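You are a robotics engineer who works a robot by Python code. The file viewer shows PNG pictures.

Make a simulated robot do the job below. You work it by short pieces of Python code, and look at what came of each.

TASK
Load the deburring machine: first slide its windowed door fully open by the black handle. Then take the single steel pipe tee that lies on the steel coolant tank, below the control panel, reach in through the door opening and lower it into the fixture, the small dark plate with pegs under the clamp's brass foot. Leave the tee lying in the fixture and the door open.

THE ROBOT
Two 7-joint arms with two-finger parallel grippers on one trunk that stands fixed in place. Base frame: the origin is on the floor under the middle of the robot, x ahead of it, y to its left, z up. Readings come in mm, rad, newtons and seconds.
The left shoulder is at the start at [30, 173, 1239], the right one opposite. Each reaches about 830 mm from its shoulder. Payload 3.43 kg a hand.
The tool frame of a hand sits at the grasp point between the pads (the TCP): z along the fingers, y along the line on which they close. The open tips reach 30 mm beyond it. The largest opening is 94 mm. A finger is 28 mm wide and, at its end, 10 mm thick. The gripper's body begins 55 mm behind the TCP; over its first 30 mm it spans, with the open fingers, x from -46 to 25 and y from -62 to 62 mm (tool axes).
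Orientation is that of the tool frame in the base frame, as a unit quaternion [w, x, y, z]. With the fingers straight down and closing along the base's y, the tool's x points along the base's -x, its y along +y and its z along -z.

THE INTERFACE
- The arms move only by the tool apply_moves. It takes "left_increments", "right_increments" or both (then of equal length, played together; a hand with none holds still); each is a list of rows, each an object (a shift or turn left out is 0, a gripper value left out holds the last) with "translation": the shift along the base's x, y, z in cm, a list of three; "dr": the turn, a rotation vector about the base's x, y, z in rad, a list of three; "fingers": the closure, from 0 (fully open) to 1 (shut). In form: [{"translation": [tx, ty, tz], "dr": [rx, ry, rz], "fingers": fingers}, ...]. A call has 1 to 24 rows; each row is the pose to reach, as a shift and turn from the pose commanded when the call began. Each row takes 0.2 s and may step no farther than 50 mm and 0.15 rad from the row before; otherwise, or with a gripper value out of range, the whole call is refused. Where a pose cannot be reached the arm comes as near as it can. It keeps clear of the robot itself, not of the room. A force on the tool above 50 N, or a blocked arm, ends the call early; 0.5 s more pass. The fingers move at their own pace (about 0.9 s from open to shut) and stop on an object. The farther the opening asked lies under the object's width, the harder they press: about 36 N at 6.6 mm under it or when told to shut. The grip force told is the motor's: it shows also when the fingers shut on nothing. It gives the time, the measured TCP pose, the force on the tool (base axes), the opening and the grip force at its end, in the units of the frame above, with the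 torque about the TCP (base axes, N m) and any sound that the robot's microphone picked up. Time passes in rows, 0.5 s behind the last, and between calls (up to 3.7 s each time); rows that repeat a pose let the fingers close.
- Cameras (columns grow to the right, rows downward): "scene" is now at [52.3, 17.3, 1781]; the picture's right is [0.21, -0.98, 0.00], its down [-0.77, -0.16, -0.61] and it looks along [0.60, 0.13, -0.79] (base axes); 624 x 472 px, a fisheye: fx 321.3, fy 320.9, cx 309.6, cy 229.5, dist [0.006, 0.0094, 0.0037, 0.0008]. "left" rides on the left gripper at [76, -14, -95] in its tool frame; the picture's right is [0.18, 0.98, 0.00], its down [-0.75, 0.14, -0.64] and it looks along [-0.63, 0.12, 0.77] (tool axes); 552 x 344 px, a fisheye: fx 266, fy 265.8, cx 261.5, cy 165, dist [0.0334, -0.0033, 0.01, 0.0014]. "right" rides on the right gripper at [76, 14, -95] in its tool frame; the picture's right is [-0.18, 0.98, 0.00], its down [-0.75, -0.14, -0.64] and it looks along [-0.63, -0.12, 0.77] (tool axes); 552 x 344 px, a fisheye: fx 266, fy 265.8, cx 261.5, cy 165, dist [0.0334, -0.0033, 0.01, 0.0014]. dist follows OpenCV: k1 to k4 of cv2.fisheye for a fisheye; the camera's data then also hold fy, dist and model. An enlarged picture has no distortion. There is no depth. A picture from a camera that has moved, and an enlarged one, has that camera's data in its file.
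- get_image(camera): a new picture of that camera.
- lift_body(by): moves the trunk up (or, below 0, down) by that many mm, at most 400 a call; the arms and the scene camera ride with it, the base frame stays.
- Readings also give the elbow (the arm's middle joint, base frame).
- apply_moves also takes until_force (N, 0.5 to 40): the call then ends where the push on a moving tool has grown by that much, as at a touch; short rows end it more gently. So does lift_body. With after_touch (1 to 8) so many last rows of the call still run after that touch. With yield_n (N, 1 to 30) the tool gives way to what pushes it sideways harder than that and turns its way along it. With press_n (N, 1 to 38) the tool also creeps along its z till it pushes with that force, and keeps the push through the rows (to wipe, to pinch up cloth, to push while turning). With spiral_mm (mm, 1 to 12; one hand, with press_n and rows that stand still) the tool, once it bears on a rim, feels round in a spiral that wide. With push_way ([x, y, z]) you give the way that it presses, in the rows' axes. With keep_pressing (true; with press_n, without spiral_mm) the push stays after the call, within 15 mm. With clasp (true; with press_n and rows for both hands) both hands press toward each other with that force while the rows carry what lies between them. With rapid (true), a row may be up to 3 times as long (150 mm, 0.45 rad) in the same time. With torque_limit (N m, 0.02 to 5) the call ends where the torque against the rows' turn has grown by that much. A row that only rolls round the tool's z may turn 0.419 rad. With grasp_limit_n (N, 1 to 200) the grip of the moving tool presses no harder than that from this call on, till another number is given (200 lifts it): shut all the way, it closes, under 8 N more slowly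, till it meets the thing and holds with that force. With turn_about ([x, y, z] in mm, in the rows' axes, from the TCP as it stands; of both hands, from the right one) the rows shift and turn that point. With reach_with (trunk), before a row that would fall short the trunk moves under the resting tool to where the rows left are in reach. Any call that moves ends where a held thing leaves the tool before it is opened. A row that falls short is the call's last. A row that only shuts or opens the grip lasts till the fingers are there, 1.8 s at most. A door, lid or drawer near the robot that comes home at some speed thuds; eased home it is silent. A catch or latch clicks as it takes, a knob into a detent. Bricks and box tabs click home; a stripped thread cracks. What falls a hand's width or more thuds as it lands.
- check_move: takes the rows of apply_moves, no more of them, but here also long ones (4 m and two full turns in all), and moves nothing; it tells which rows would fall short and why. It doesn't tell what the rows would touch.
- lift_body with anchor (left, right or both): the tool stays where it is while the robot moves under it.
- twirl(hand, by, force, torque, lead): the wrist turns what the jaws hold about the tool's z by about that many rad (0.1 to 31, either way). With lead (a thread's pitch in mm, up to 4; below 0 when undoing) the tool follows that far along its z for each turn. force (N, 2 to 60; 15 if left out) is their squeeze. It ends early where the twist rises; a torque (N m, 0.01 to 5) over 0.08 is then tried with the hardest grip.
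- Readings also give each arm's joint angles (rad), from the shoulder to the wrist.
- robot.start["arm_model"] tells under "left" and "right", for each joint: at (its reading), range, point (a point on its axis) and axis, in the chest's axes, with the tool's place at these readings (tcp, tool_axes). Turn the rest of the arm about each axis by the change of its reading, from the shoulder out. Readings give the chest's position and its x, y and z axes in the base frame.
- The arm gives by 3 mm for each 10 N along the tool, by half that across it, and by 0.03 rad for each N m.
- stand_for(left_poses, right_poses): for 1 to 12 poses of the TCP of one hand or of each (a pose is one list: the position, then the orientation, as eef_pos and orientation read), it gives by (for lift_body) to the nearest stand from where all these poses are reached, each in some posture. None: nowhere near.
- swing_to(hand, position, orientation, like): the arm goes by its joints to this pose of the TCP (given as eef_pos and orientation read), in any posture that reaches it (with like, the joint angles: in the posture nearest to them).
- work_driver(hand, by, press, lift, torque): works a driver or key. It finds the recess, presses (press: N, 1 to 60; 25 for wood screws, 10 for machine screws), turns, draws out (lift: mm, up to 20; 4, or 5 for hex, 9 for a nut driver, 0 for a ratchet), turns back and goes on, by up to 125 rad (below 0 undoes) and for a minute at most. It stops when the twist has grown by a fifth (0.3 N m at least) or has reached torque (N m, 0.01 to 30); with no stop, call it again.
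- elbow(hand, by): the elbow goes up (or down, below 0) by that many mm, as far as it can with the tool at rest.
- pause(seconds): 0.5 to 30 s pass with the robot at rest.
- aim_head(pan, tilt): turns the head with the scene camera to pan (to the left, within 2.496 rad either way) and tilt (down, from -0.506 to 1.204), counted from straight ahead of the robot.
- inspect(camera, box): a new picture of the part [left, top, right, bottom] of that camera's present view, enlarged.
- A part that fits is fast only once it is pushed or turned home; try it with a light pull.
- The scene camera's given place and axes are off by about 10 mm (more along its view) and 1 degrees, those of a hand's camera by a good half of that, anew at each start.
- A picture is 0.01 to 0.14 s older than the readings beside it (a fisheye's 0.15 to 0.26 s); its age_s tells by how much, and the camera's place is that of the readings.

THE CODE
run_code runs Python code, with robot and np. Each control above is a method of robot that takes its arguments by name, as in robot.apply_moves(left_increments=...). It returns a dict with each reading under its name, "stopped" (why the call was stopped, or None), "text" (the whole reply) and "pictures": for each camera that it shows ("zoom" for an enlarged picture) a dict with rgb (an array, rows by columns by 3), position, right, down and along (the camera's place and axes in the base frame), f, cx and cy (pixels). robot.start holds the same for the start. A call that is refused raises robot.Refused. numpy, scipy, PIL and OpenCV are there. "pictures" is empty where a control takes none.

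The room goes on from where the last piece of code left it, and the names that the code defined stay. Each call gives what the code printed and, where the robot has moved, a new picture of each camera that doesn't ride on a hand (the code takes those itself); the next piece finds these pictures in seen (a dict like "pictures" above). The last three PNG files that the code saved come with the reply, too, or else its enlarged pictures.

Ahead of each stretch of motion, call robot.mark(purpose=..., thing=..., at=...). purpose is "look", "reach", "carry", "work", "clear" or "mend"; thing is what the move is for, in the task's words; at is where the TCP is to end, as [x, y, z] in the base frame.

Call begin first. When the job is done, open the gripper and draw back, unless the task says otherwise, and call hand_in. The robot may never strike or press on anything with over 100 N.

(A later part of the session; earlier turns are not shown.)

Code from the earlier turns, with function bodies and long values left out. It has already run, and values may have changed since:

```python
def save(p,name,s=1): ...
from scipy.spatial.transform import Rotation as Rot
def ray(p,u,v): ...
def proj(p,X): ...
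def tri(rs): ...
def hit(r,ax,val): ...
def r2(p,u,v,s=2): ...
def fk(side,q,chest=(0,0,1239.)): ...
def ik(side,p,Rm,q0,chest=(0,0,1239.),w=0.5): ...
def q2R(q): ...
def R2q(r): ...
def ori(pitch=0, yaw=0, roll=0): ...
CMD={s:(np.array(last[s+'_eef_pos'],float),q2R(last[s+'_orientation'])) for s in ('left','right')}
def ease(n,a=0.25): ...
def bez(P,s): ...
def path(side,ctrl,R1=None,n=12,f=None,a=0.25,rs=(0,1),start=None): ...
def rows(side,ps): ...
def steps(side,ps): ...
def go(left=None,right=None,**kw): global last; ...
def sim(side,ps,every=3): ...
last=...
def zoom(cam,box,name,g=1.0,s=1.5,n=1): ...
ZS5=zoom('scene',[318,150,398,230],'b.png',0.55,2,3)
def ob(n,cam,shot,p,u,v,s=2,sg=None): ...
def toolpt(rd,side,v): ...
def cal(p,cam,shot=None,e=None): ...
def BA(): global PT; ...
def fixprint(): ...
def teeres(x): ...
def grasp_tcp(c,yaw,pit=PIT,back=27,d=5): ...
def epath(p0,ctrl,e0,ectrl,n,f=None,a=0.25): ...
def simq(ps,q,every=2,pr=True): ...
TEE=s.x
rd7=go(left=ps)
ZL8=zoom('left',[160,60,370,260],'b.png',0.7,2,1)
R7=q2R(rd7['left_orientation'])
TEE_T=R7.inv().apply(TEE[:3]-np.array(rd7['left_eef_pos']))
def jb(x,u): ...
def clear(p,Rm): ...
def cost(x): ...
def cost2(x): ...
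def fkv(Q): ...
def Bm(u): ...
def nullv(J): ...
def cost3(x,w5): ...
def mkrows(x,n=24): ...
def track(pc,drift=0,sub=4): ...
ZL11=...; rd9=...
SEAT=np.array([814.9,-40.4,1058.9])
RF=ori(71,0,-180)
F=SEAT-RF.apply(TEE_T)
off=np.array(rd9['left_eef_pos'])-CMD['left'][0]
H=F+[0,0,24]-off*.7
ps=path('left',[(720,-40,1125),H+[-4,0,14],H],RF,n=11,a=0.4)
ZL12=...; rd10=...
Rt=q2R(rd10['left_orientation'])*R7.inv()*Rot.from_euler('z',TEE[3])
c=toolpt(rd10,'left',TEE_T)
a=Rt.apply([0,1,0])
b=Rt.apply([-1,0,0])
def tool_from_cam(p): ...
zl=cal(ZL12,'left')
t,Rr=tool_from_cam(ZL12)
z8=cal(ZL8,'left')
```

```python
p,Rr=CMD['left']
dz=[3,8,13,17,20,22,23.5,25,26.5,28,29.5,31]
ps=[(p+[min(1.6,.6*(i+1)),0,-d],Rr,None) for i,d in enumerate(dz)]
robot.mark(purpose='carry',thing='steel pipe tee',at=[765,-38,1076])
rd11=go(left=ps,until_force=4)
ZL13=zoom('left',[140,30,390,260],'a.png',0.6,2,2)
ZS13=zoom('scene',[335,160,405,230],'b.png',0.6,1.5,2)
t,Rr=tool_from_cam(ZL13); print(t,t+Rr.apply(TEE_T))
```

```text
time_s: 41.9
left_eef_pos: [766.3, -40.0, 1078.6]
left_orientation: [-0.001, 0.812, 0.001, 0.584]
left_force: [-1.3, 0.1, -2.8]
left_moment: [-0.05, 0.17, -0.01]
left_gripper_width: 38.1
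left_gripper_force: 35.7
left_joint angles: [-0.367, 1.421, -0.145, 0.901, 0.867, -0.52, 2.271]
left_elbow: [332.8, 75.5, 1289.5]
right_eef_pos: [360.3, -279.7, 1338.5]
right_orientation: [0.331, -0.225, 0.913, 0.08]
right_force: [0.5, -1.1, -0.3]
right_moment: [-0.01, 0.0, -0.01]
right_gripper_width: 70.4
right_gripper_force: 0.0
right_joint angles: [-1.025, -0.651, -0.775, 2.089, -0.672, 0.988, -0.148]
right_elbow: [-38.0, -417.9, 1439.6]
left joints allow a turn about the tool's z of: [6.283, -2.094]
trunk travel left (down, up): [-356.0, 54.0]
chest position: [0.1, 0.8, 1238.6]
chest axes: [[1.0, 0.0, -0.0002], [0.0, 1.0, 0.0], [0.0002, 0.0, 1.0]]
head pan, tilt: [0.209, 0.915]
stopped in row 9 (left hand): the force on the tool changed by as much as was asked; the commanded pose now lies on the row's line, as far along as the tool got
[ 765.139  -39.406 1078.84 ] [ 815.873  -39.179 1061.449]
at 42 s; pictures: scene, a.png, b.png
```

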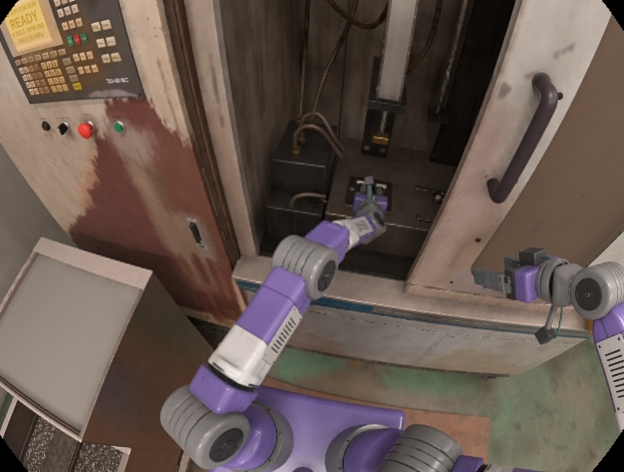

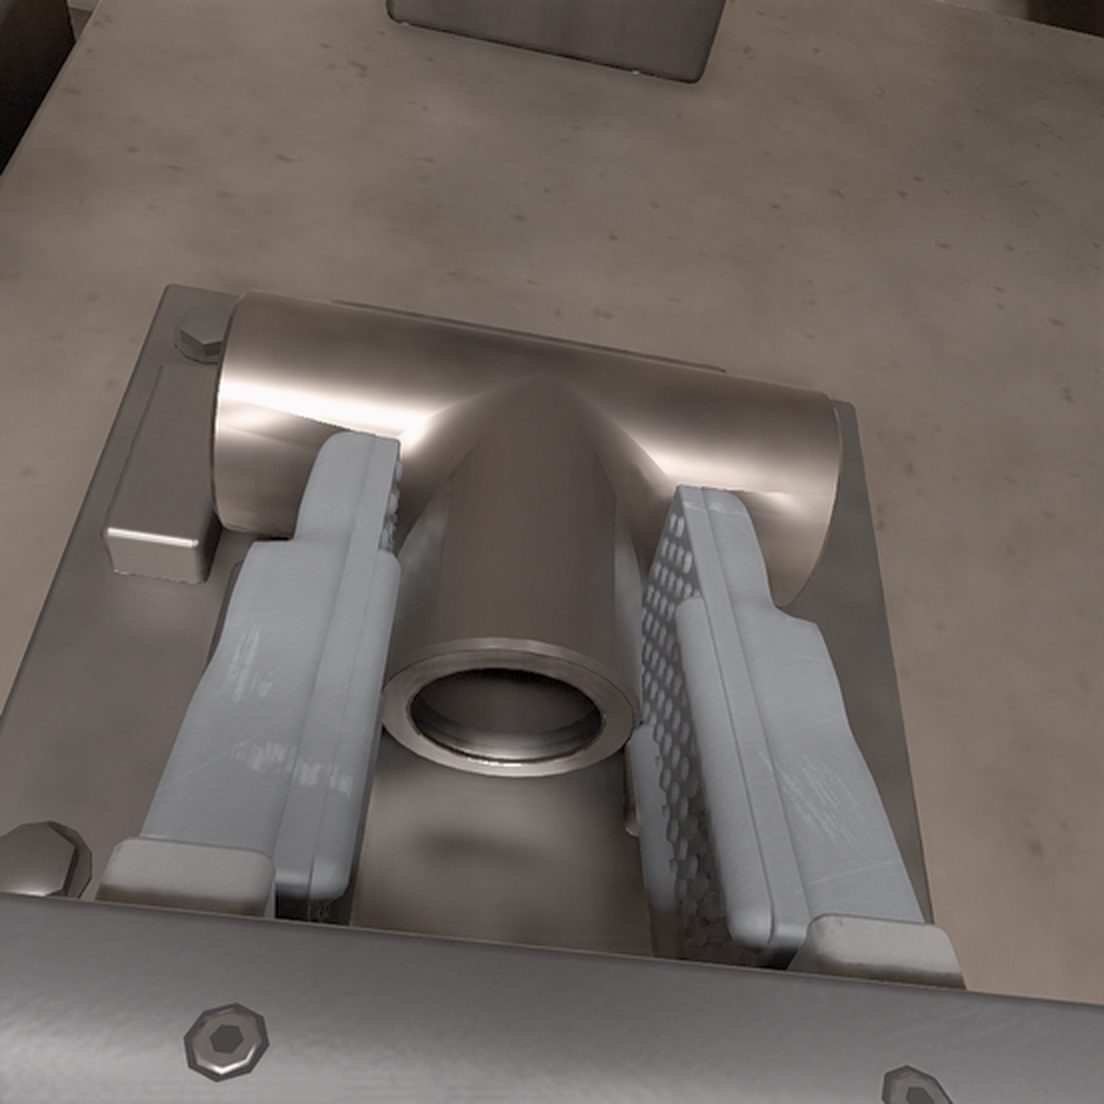

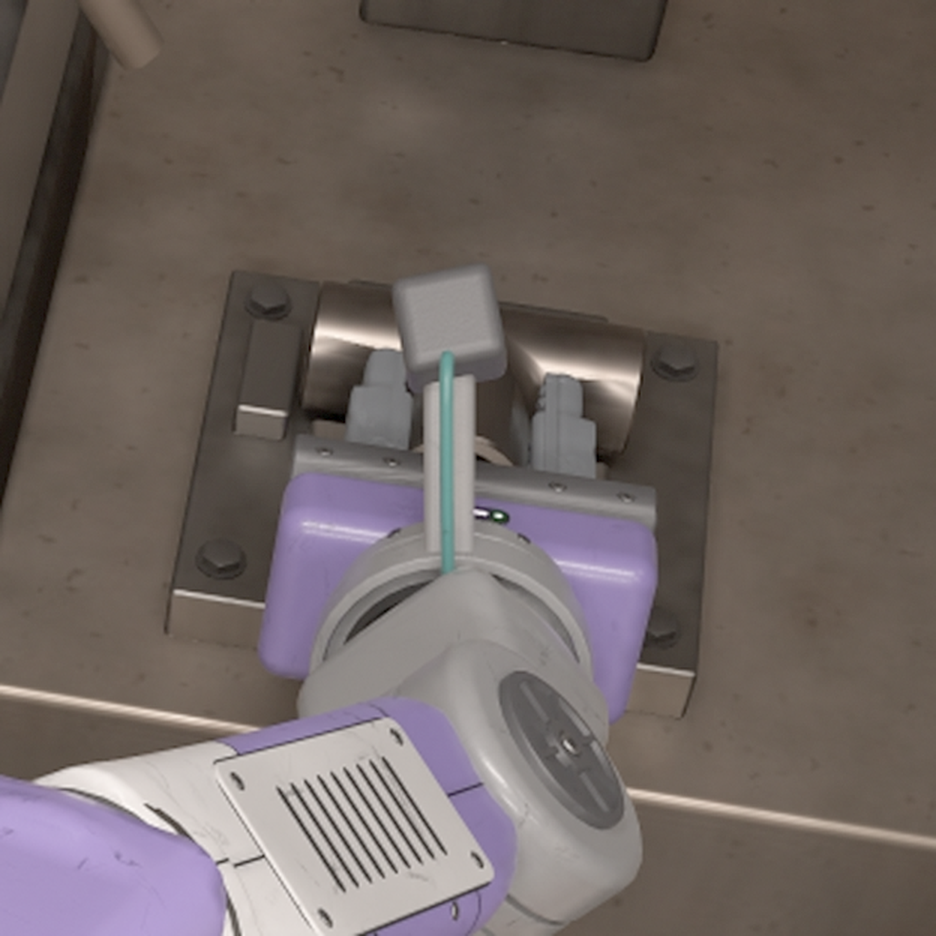

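```python
p,Rr=CMD['left']
END=np.array([450,0,1170.])
ps=[(p,Rr,0.45),(p+[0,0,1],Rr,0.45)]
ps+=path('left',[p+[-15,0,45],(660,-38,1150),END],ori(56,-6,-180),n=18,f=0.45,a=0.35,rs=(0.15,1),start=(ps[-1][0],Rr))
print(steps('left',ps)); simq(ps,np.array(last['left_joint angles']),3)
c=robot.check_move(left_increments=rows('left',ps))['text']; print(c)
if 'every row is in reach' in c:
    robot.mark(purpose='clear',thing='steel pipe tee',at=[float(v) for v in END])
    rd12=go(left=ps)
    ZS14=zoom('scene',[335,160,405,230],'a.png',0.6,1.5,2)
    r=robot.get_image(camera='left'); L14=r['pictures']['left']; u,v=proj(cal(L14,'left'),[805,-39,1055])
    ZL14=zoom('left',[u-55,max(0,v-55),u+55,v+55],'b.png',0.6,1.5,2)
    ZR14=zoom('right',[265,55,335,125],'c.png',0.6,1.5,2)
```

```text
(np.float64(28.7364705386021), 0.02872246774905474)
0 [ 766.  -40. 1079.] [-0.37  1.43 -0.15  0.89  0.87 -0.52  2.26] 0.0 elbow [ 335.   74. 1287.] wrist [ 572.  -41. 1144.]
3 [ 764.  -40. 1085.] [-0.37  1.4  -0.14  0.92  0.87 -0.52  2.27] 0.0 elbow [ 334.   75. 1295.] wrist [ 570.  -41. 1150.]
6 [ 726.  -38. 1118.] [-0.42  1.21 -0.12  1.23  0.78 -0.63  2.38] 0.0 elbow [ 319.   86. 1356.] wrist [ 532.  -38. 1184.]
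9 [ 645.  -30. 1143.] [-0.47  0.96 -0.09  1.66  0.75 -0.71  2.44] 0.0 elbow [ 285.  110. 1429.] wrist [ 457.  -25. 1224.]
12 [ 561.  -19. 1157.] [-0.52  0.75 -0.07  2.    0.77 -0.76  2.48] 0.0 elbow [ 244.  135. 1479.] wrist [ 380.   -8. 1253.]
15 [ 483.   -6. 1167.] [-0.57  0.57 -0.04  2.27  0.83 -0.78  2.48] 0.0 elbow [ 202.  158. 1513.] wrist [ 310.   10. 1276.]
18 [ 451.   -0. 1170.] [-0.6   0.5  -0.02  2.37  0.86 -0.78  2.48] 0.0 elbow [ 184.  168. 1524.] wrist [ 282.   17. 1284.]
19 [ 450.    0. 1170.] [-0.6   0.5  -0.02  2.37  0.86 -0.78  2.48] 0.0 elbow [ 183.  169. 1524.] wrist [ 281.   18. 1285.]
every row is in reach
time_s: 47.4
left_eef_pos: [449.8, -0.4, 1169.8]
left_orientation: [0.025, 0.882, -0.044, 0.469]
left_force: [-0.6, -0.2, 0.4]
left_moment: [-0.02, 0.0, 0.0]
left_gripper_width: 51.8
left_gripper_force: 0.1
left_joint angles: [-0.586, 0.497, -0.014, 2.375, 0.862, -0.787, 2.484]
left_elbow: [185.9, 169.5, 1526.3]
right_eef_pos: [359.8, -279.9, 1338.1]
right_orientation: [0.331, -0.225, 0.913, 0.08]
right_force: [-0.2, -0.1, -0.5]
right_moment: [-0.02, -0.03, -0.03]
right_gripper_width: 70.4
right_gripper_force: 0.0
right_joint angles: [-1.025, -0.651, -0.775, 2.089, -0.672, 0.986, -0.148]
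right_elbow: [-38.0, -417.9, 1439.6]
left joints allow a turn about the tool's z of: [5.585, -0.698]
trunk travel left (down, up): [-356.0, 54.0]
chest position: [0.2, -0.1, 1239.0]
chest axes: [[1.0, 0.0, -0.0001], [0.0, 1.0, 0.0], [0.0001, 0.0, 1.0]]
head pan, tilt: [0.209, 0.915]
at 47 s; pictures: scene, a.png, b.png, c.png
```

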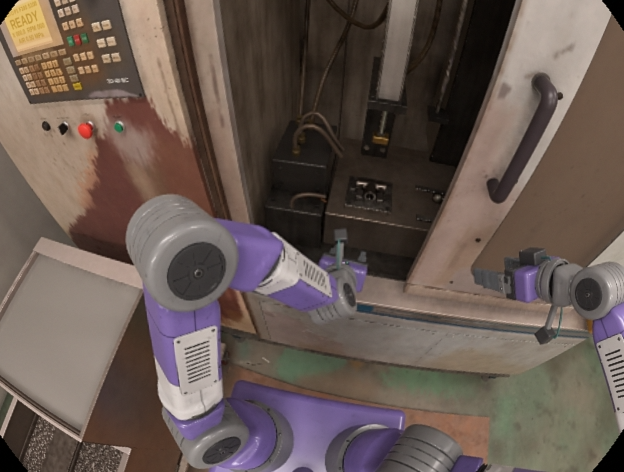

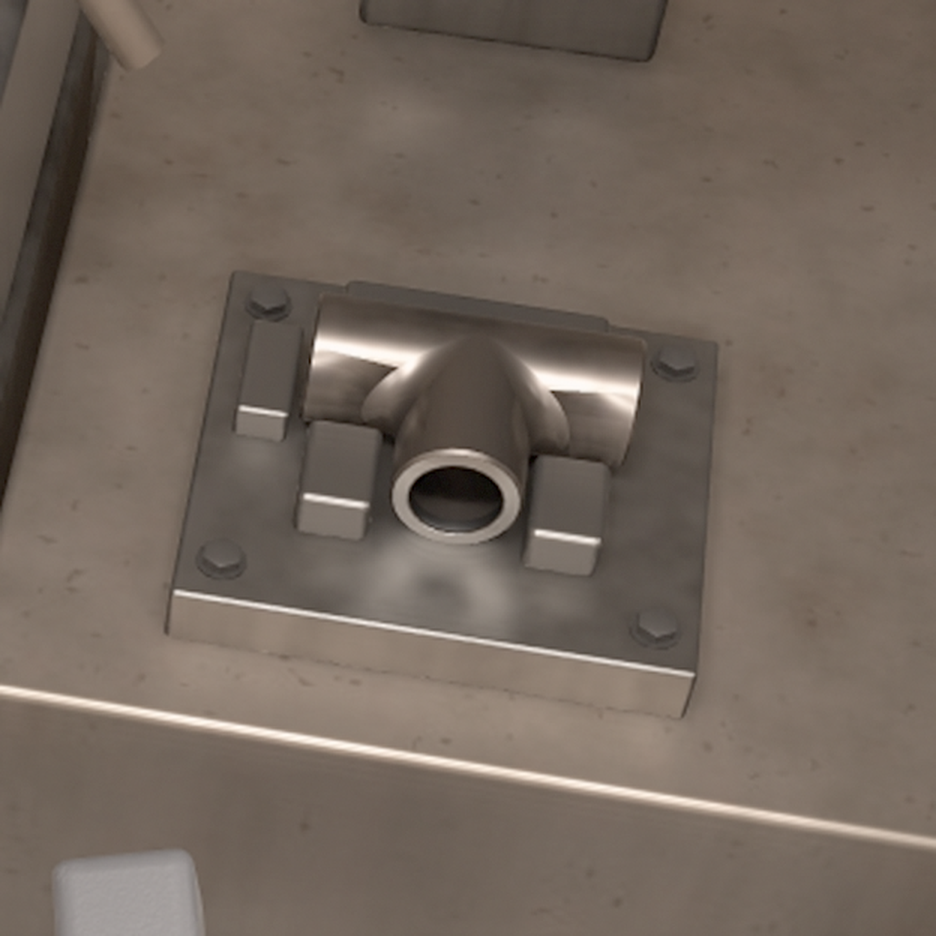

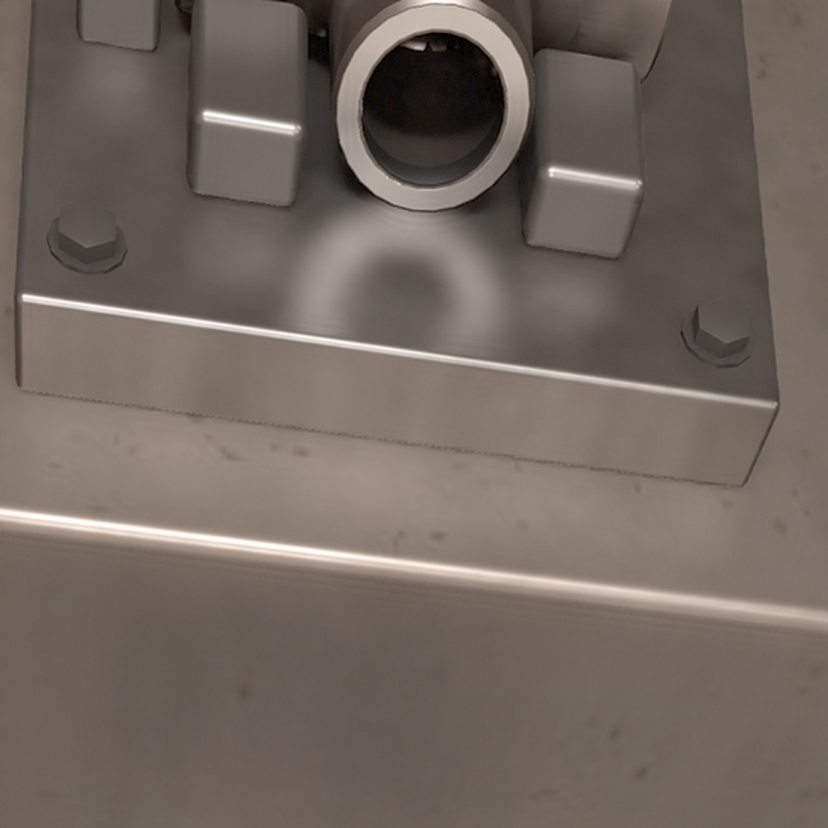

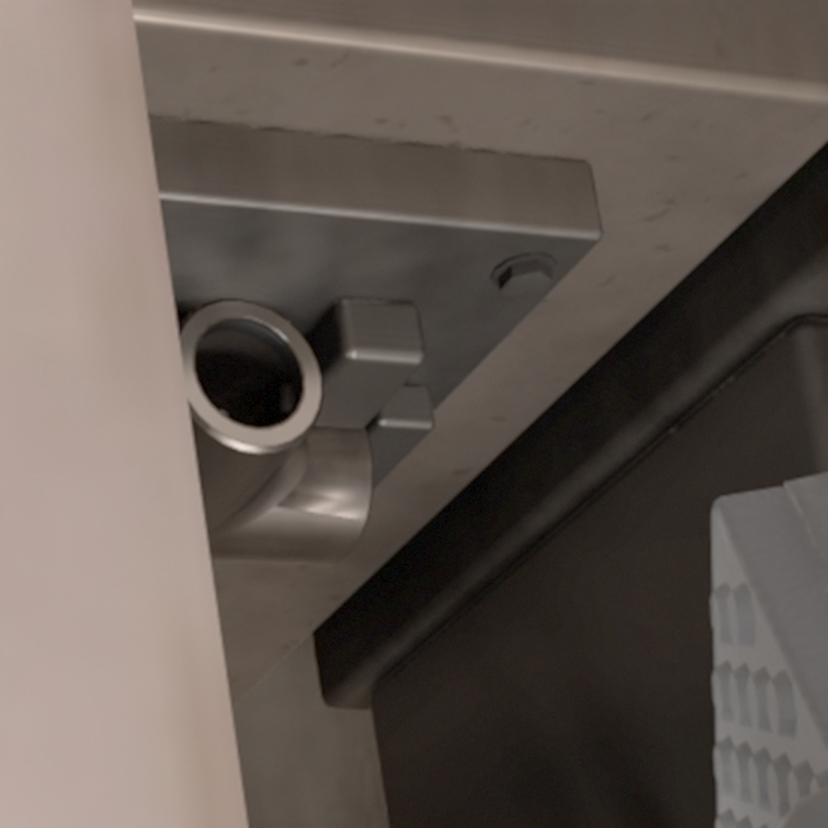

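Request:
hand_in()

```text
Handed in.
```

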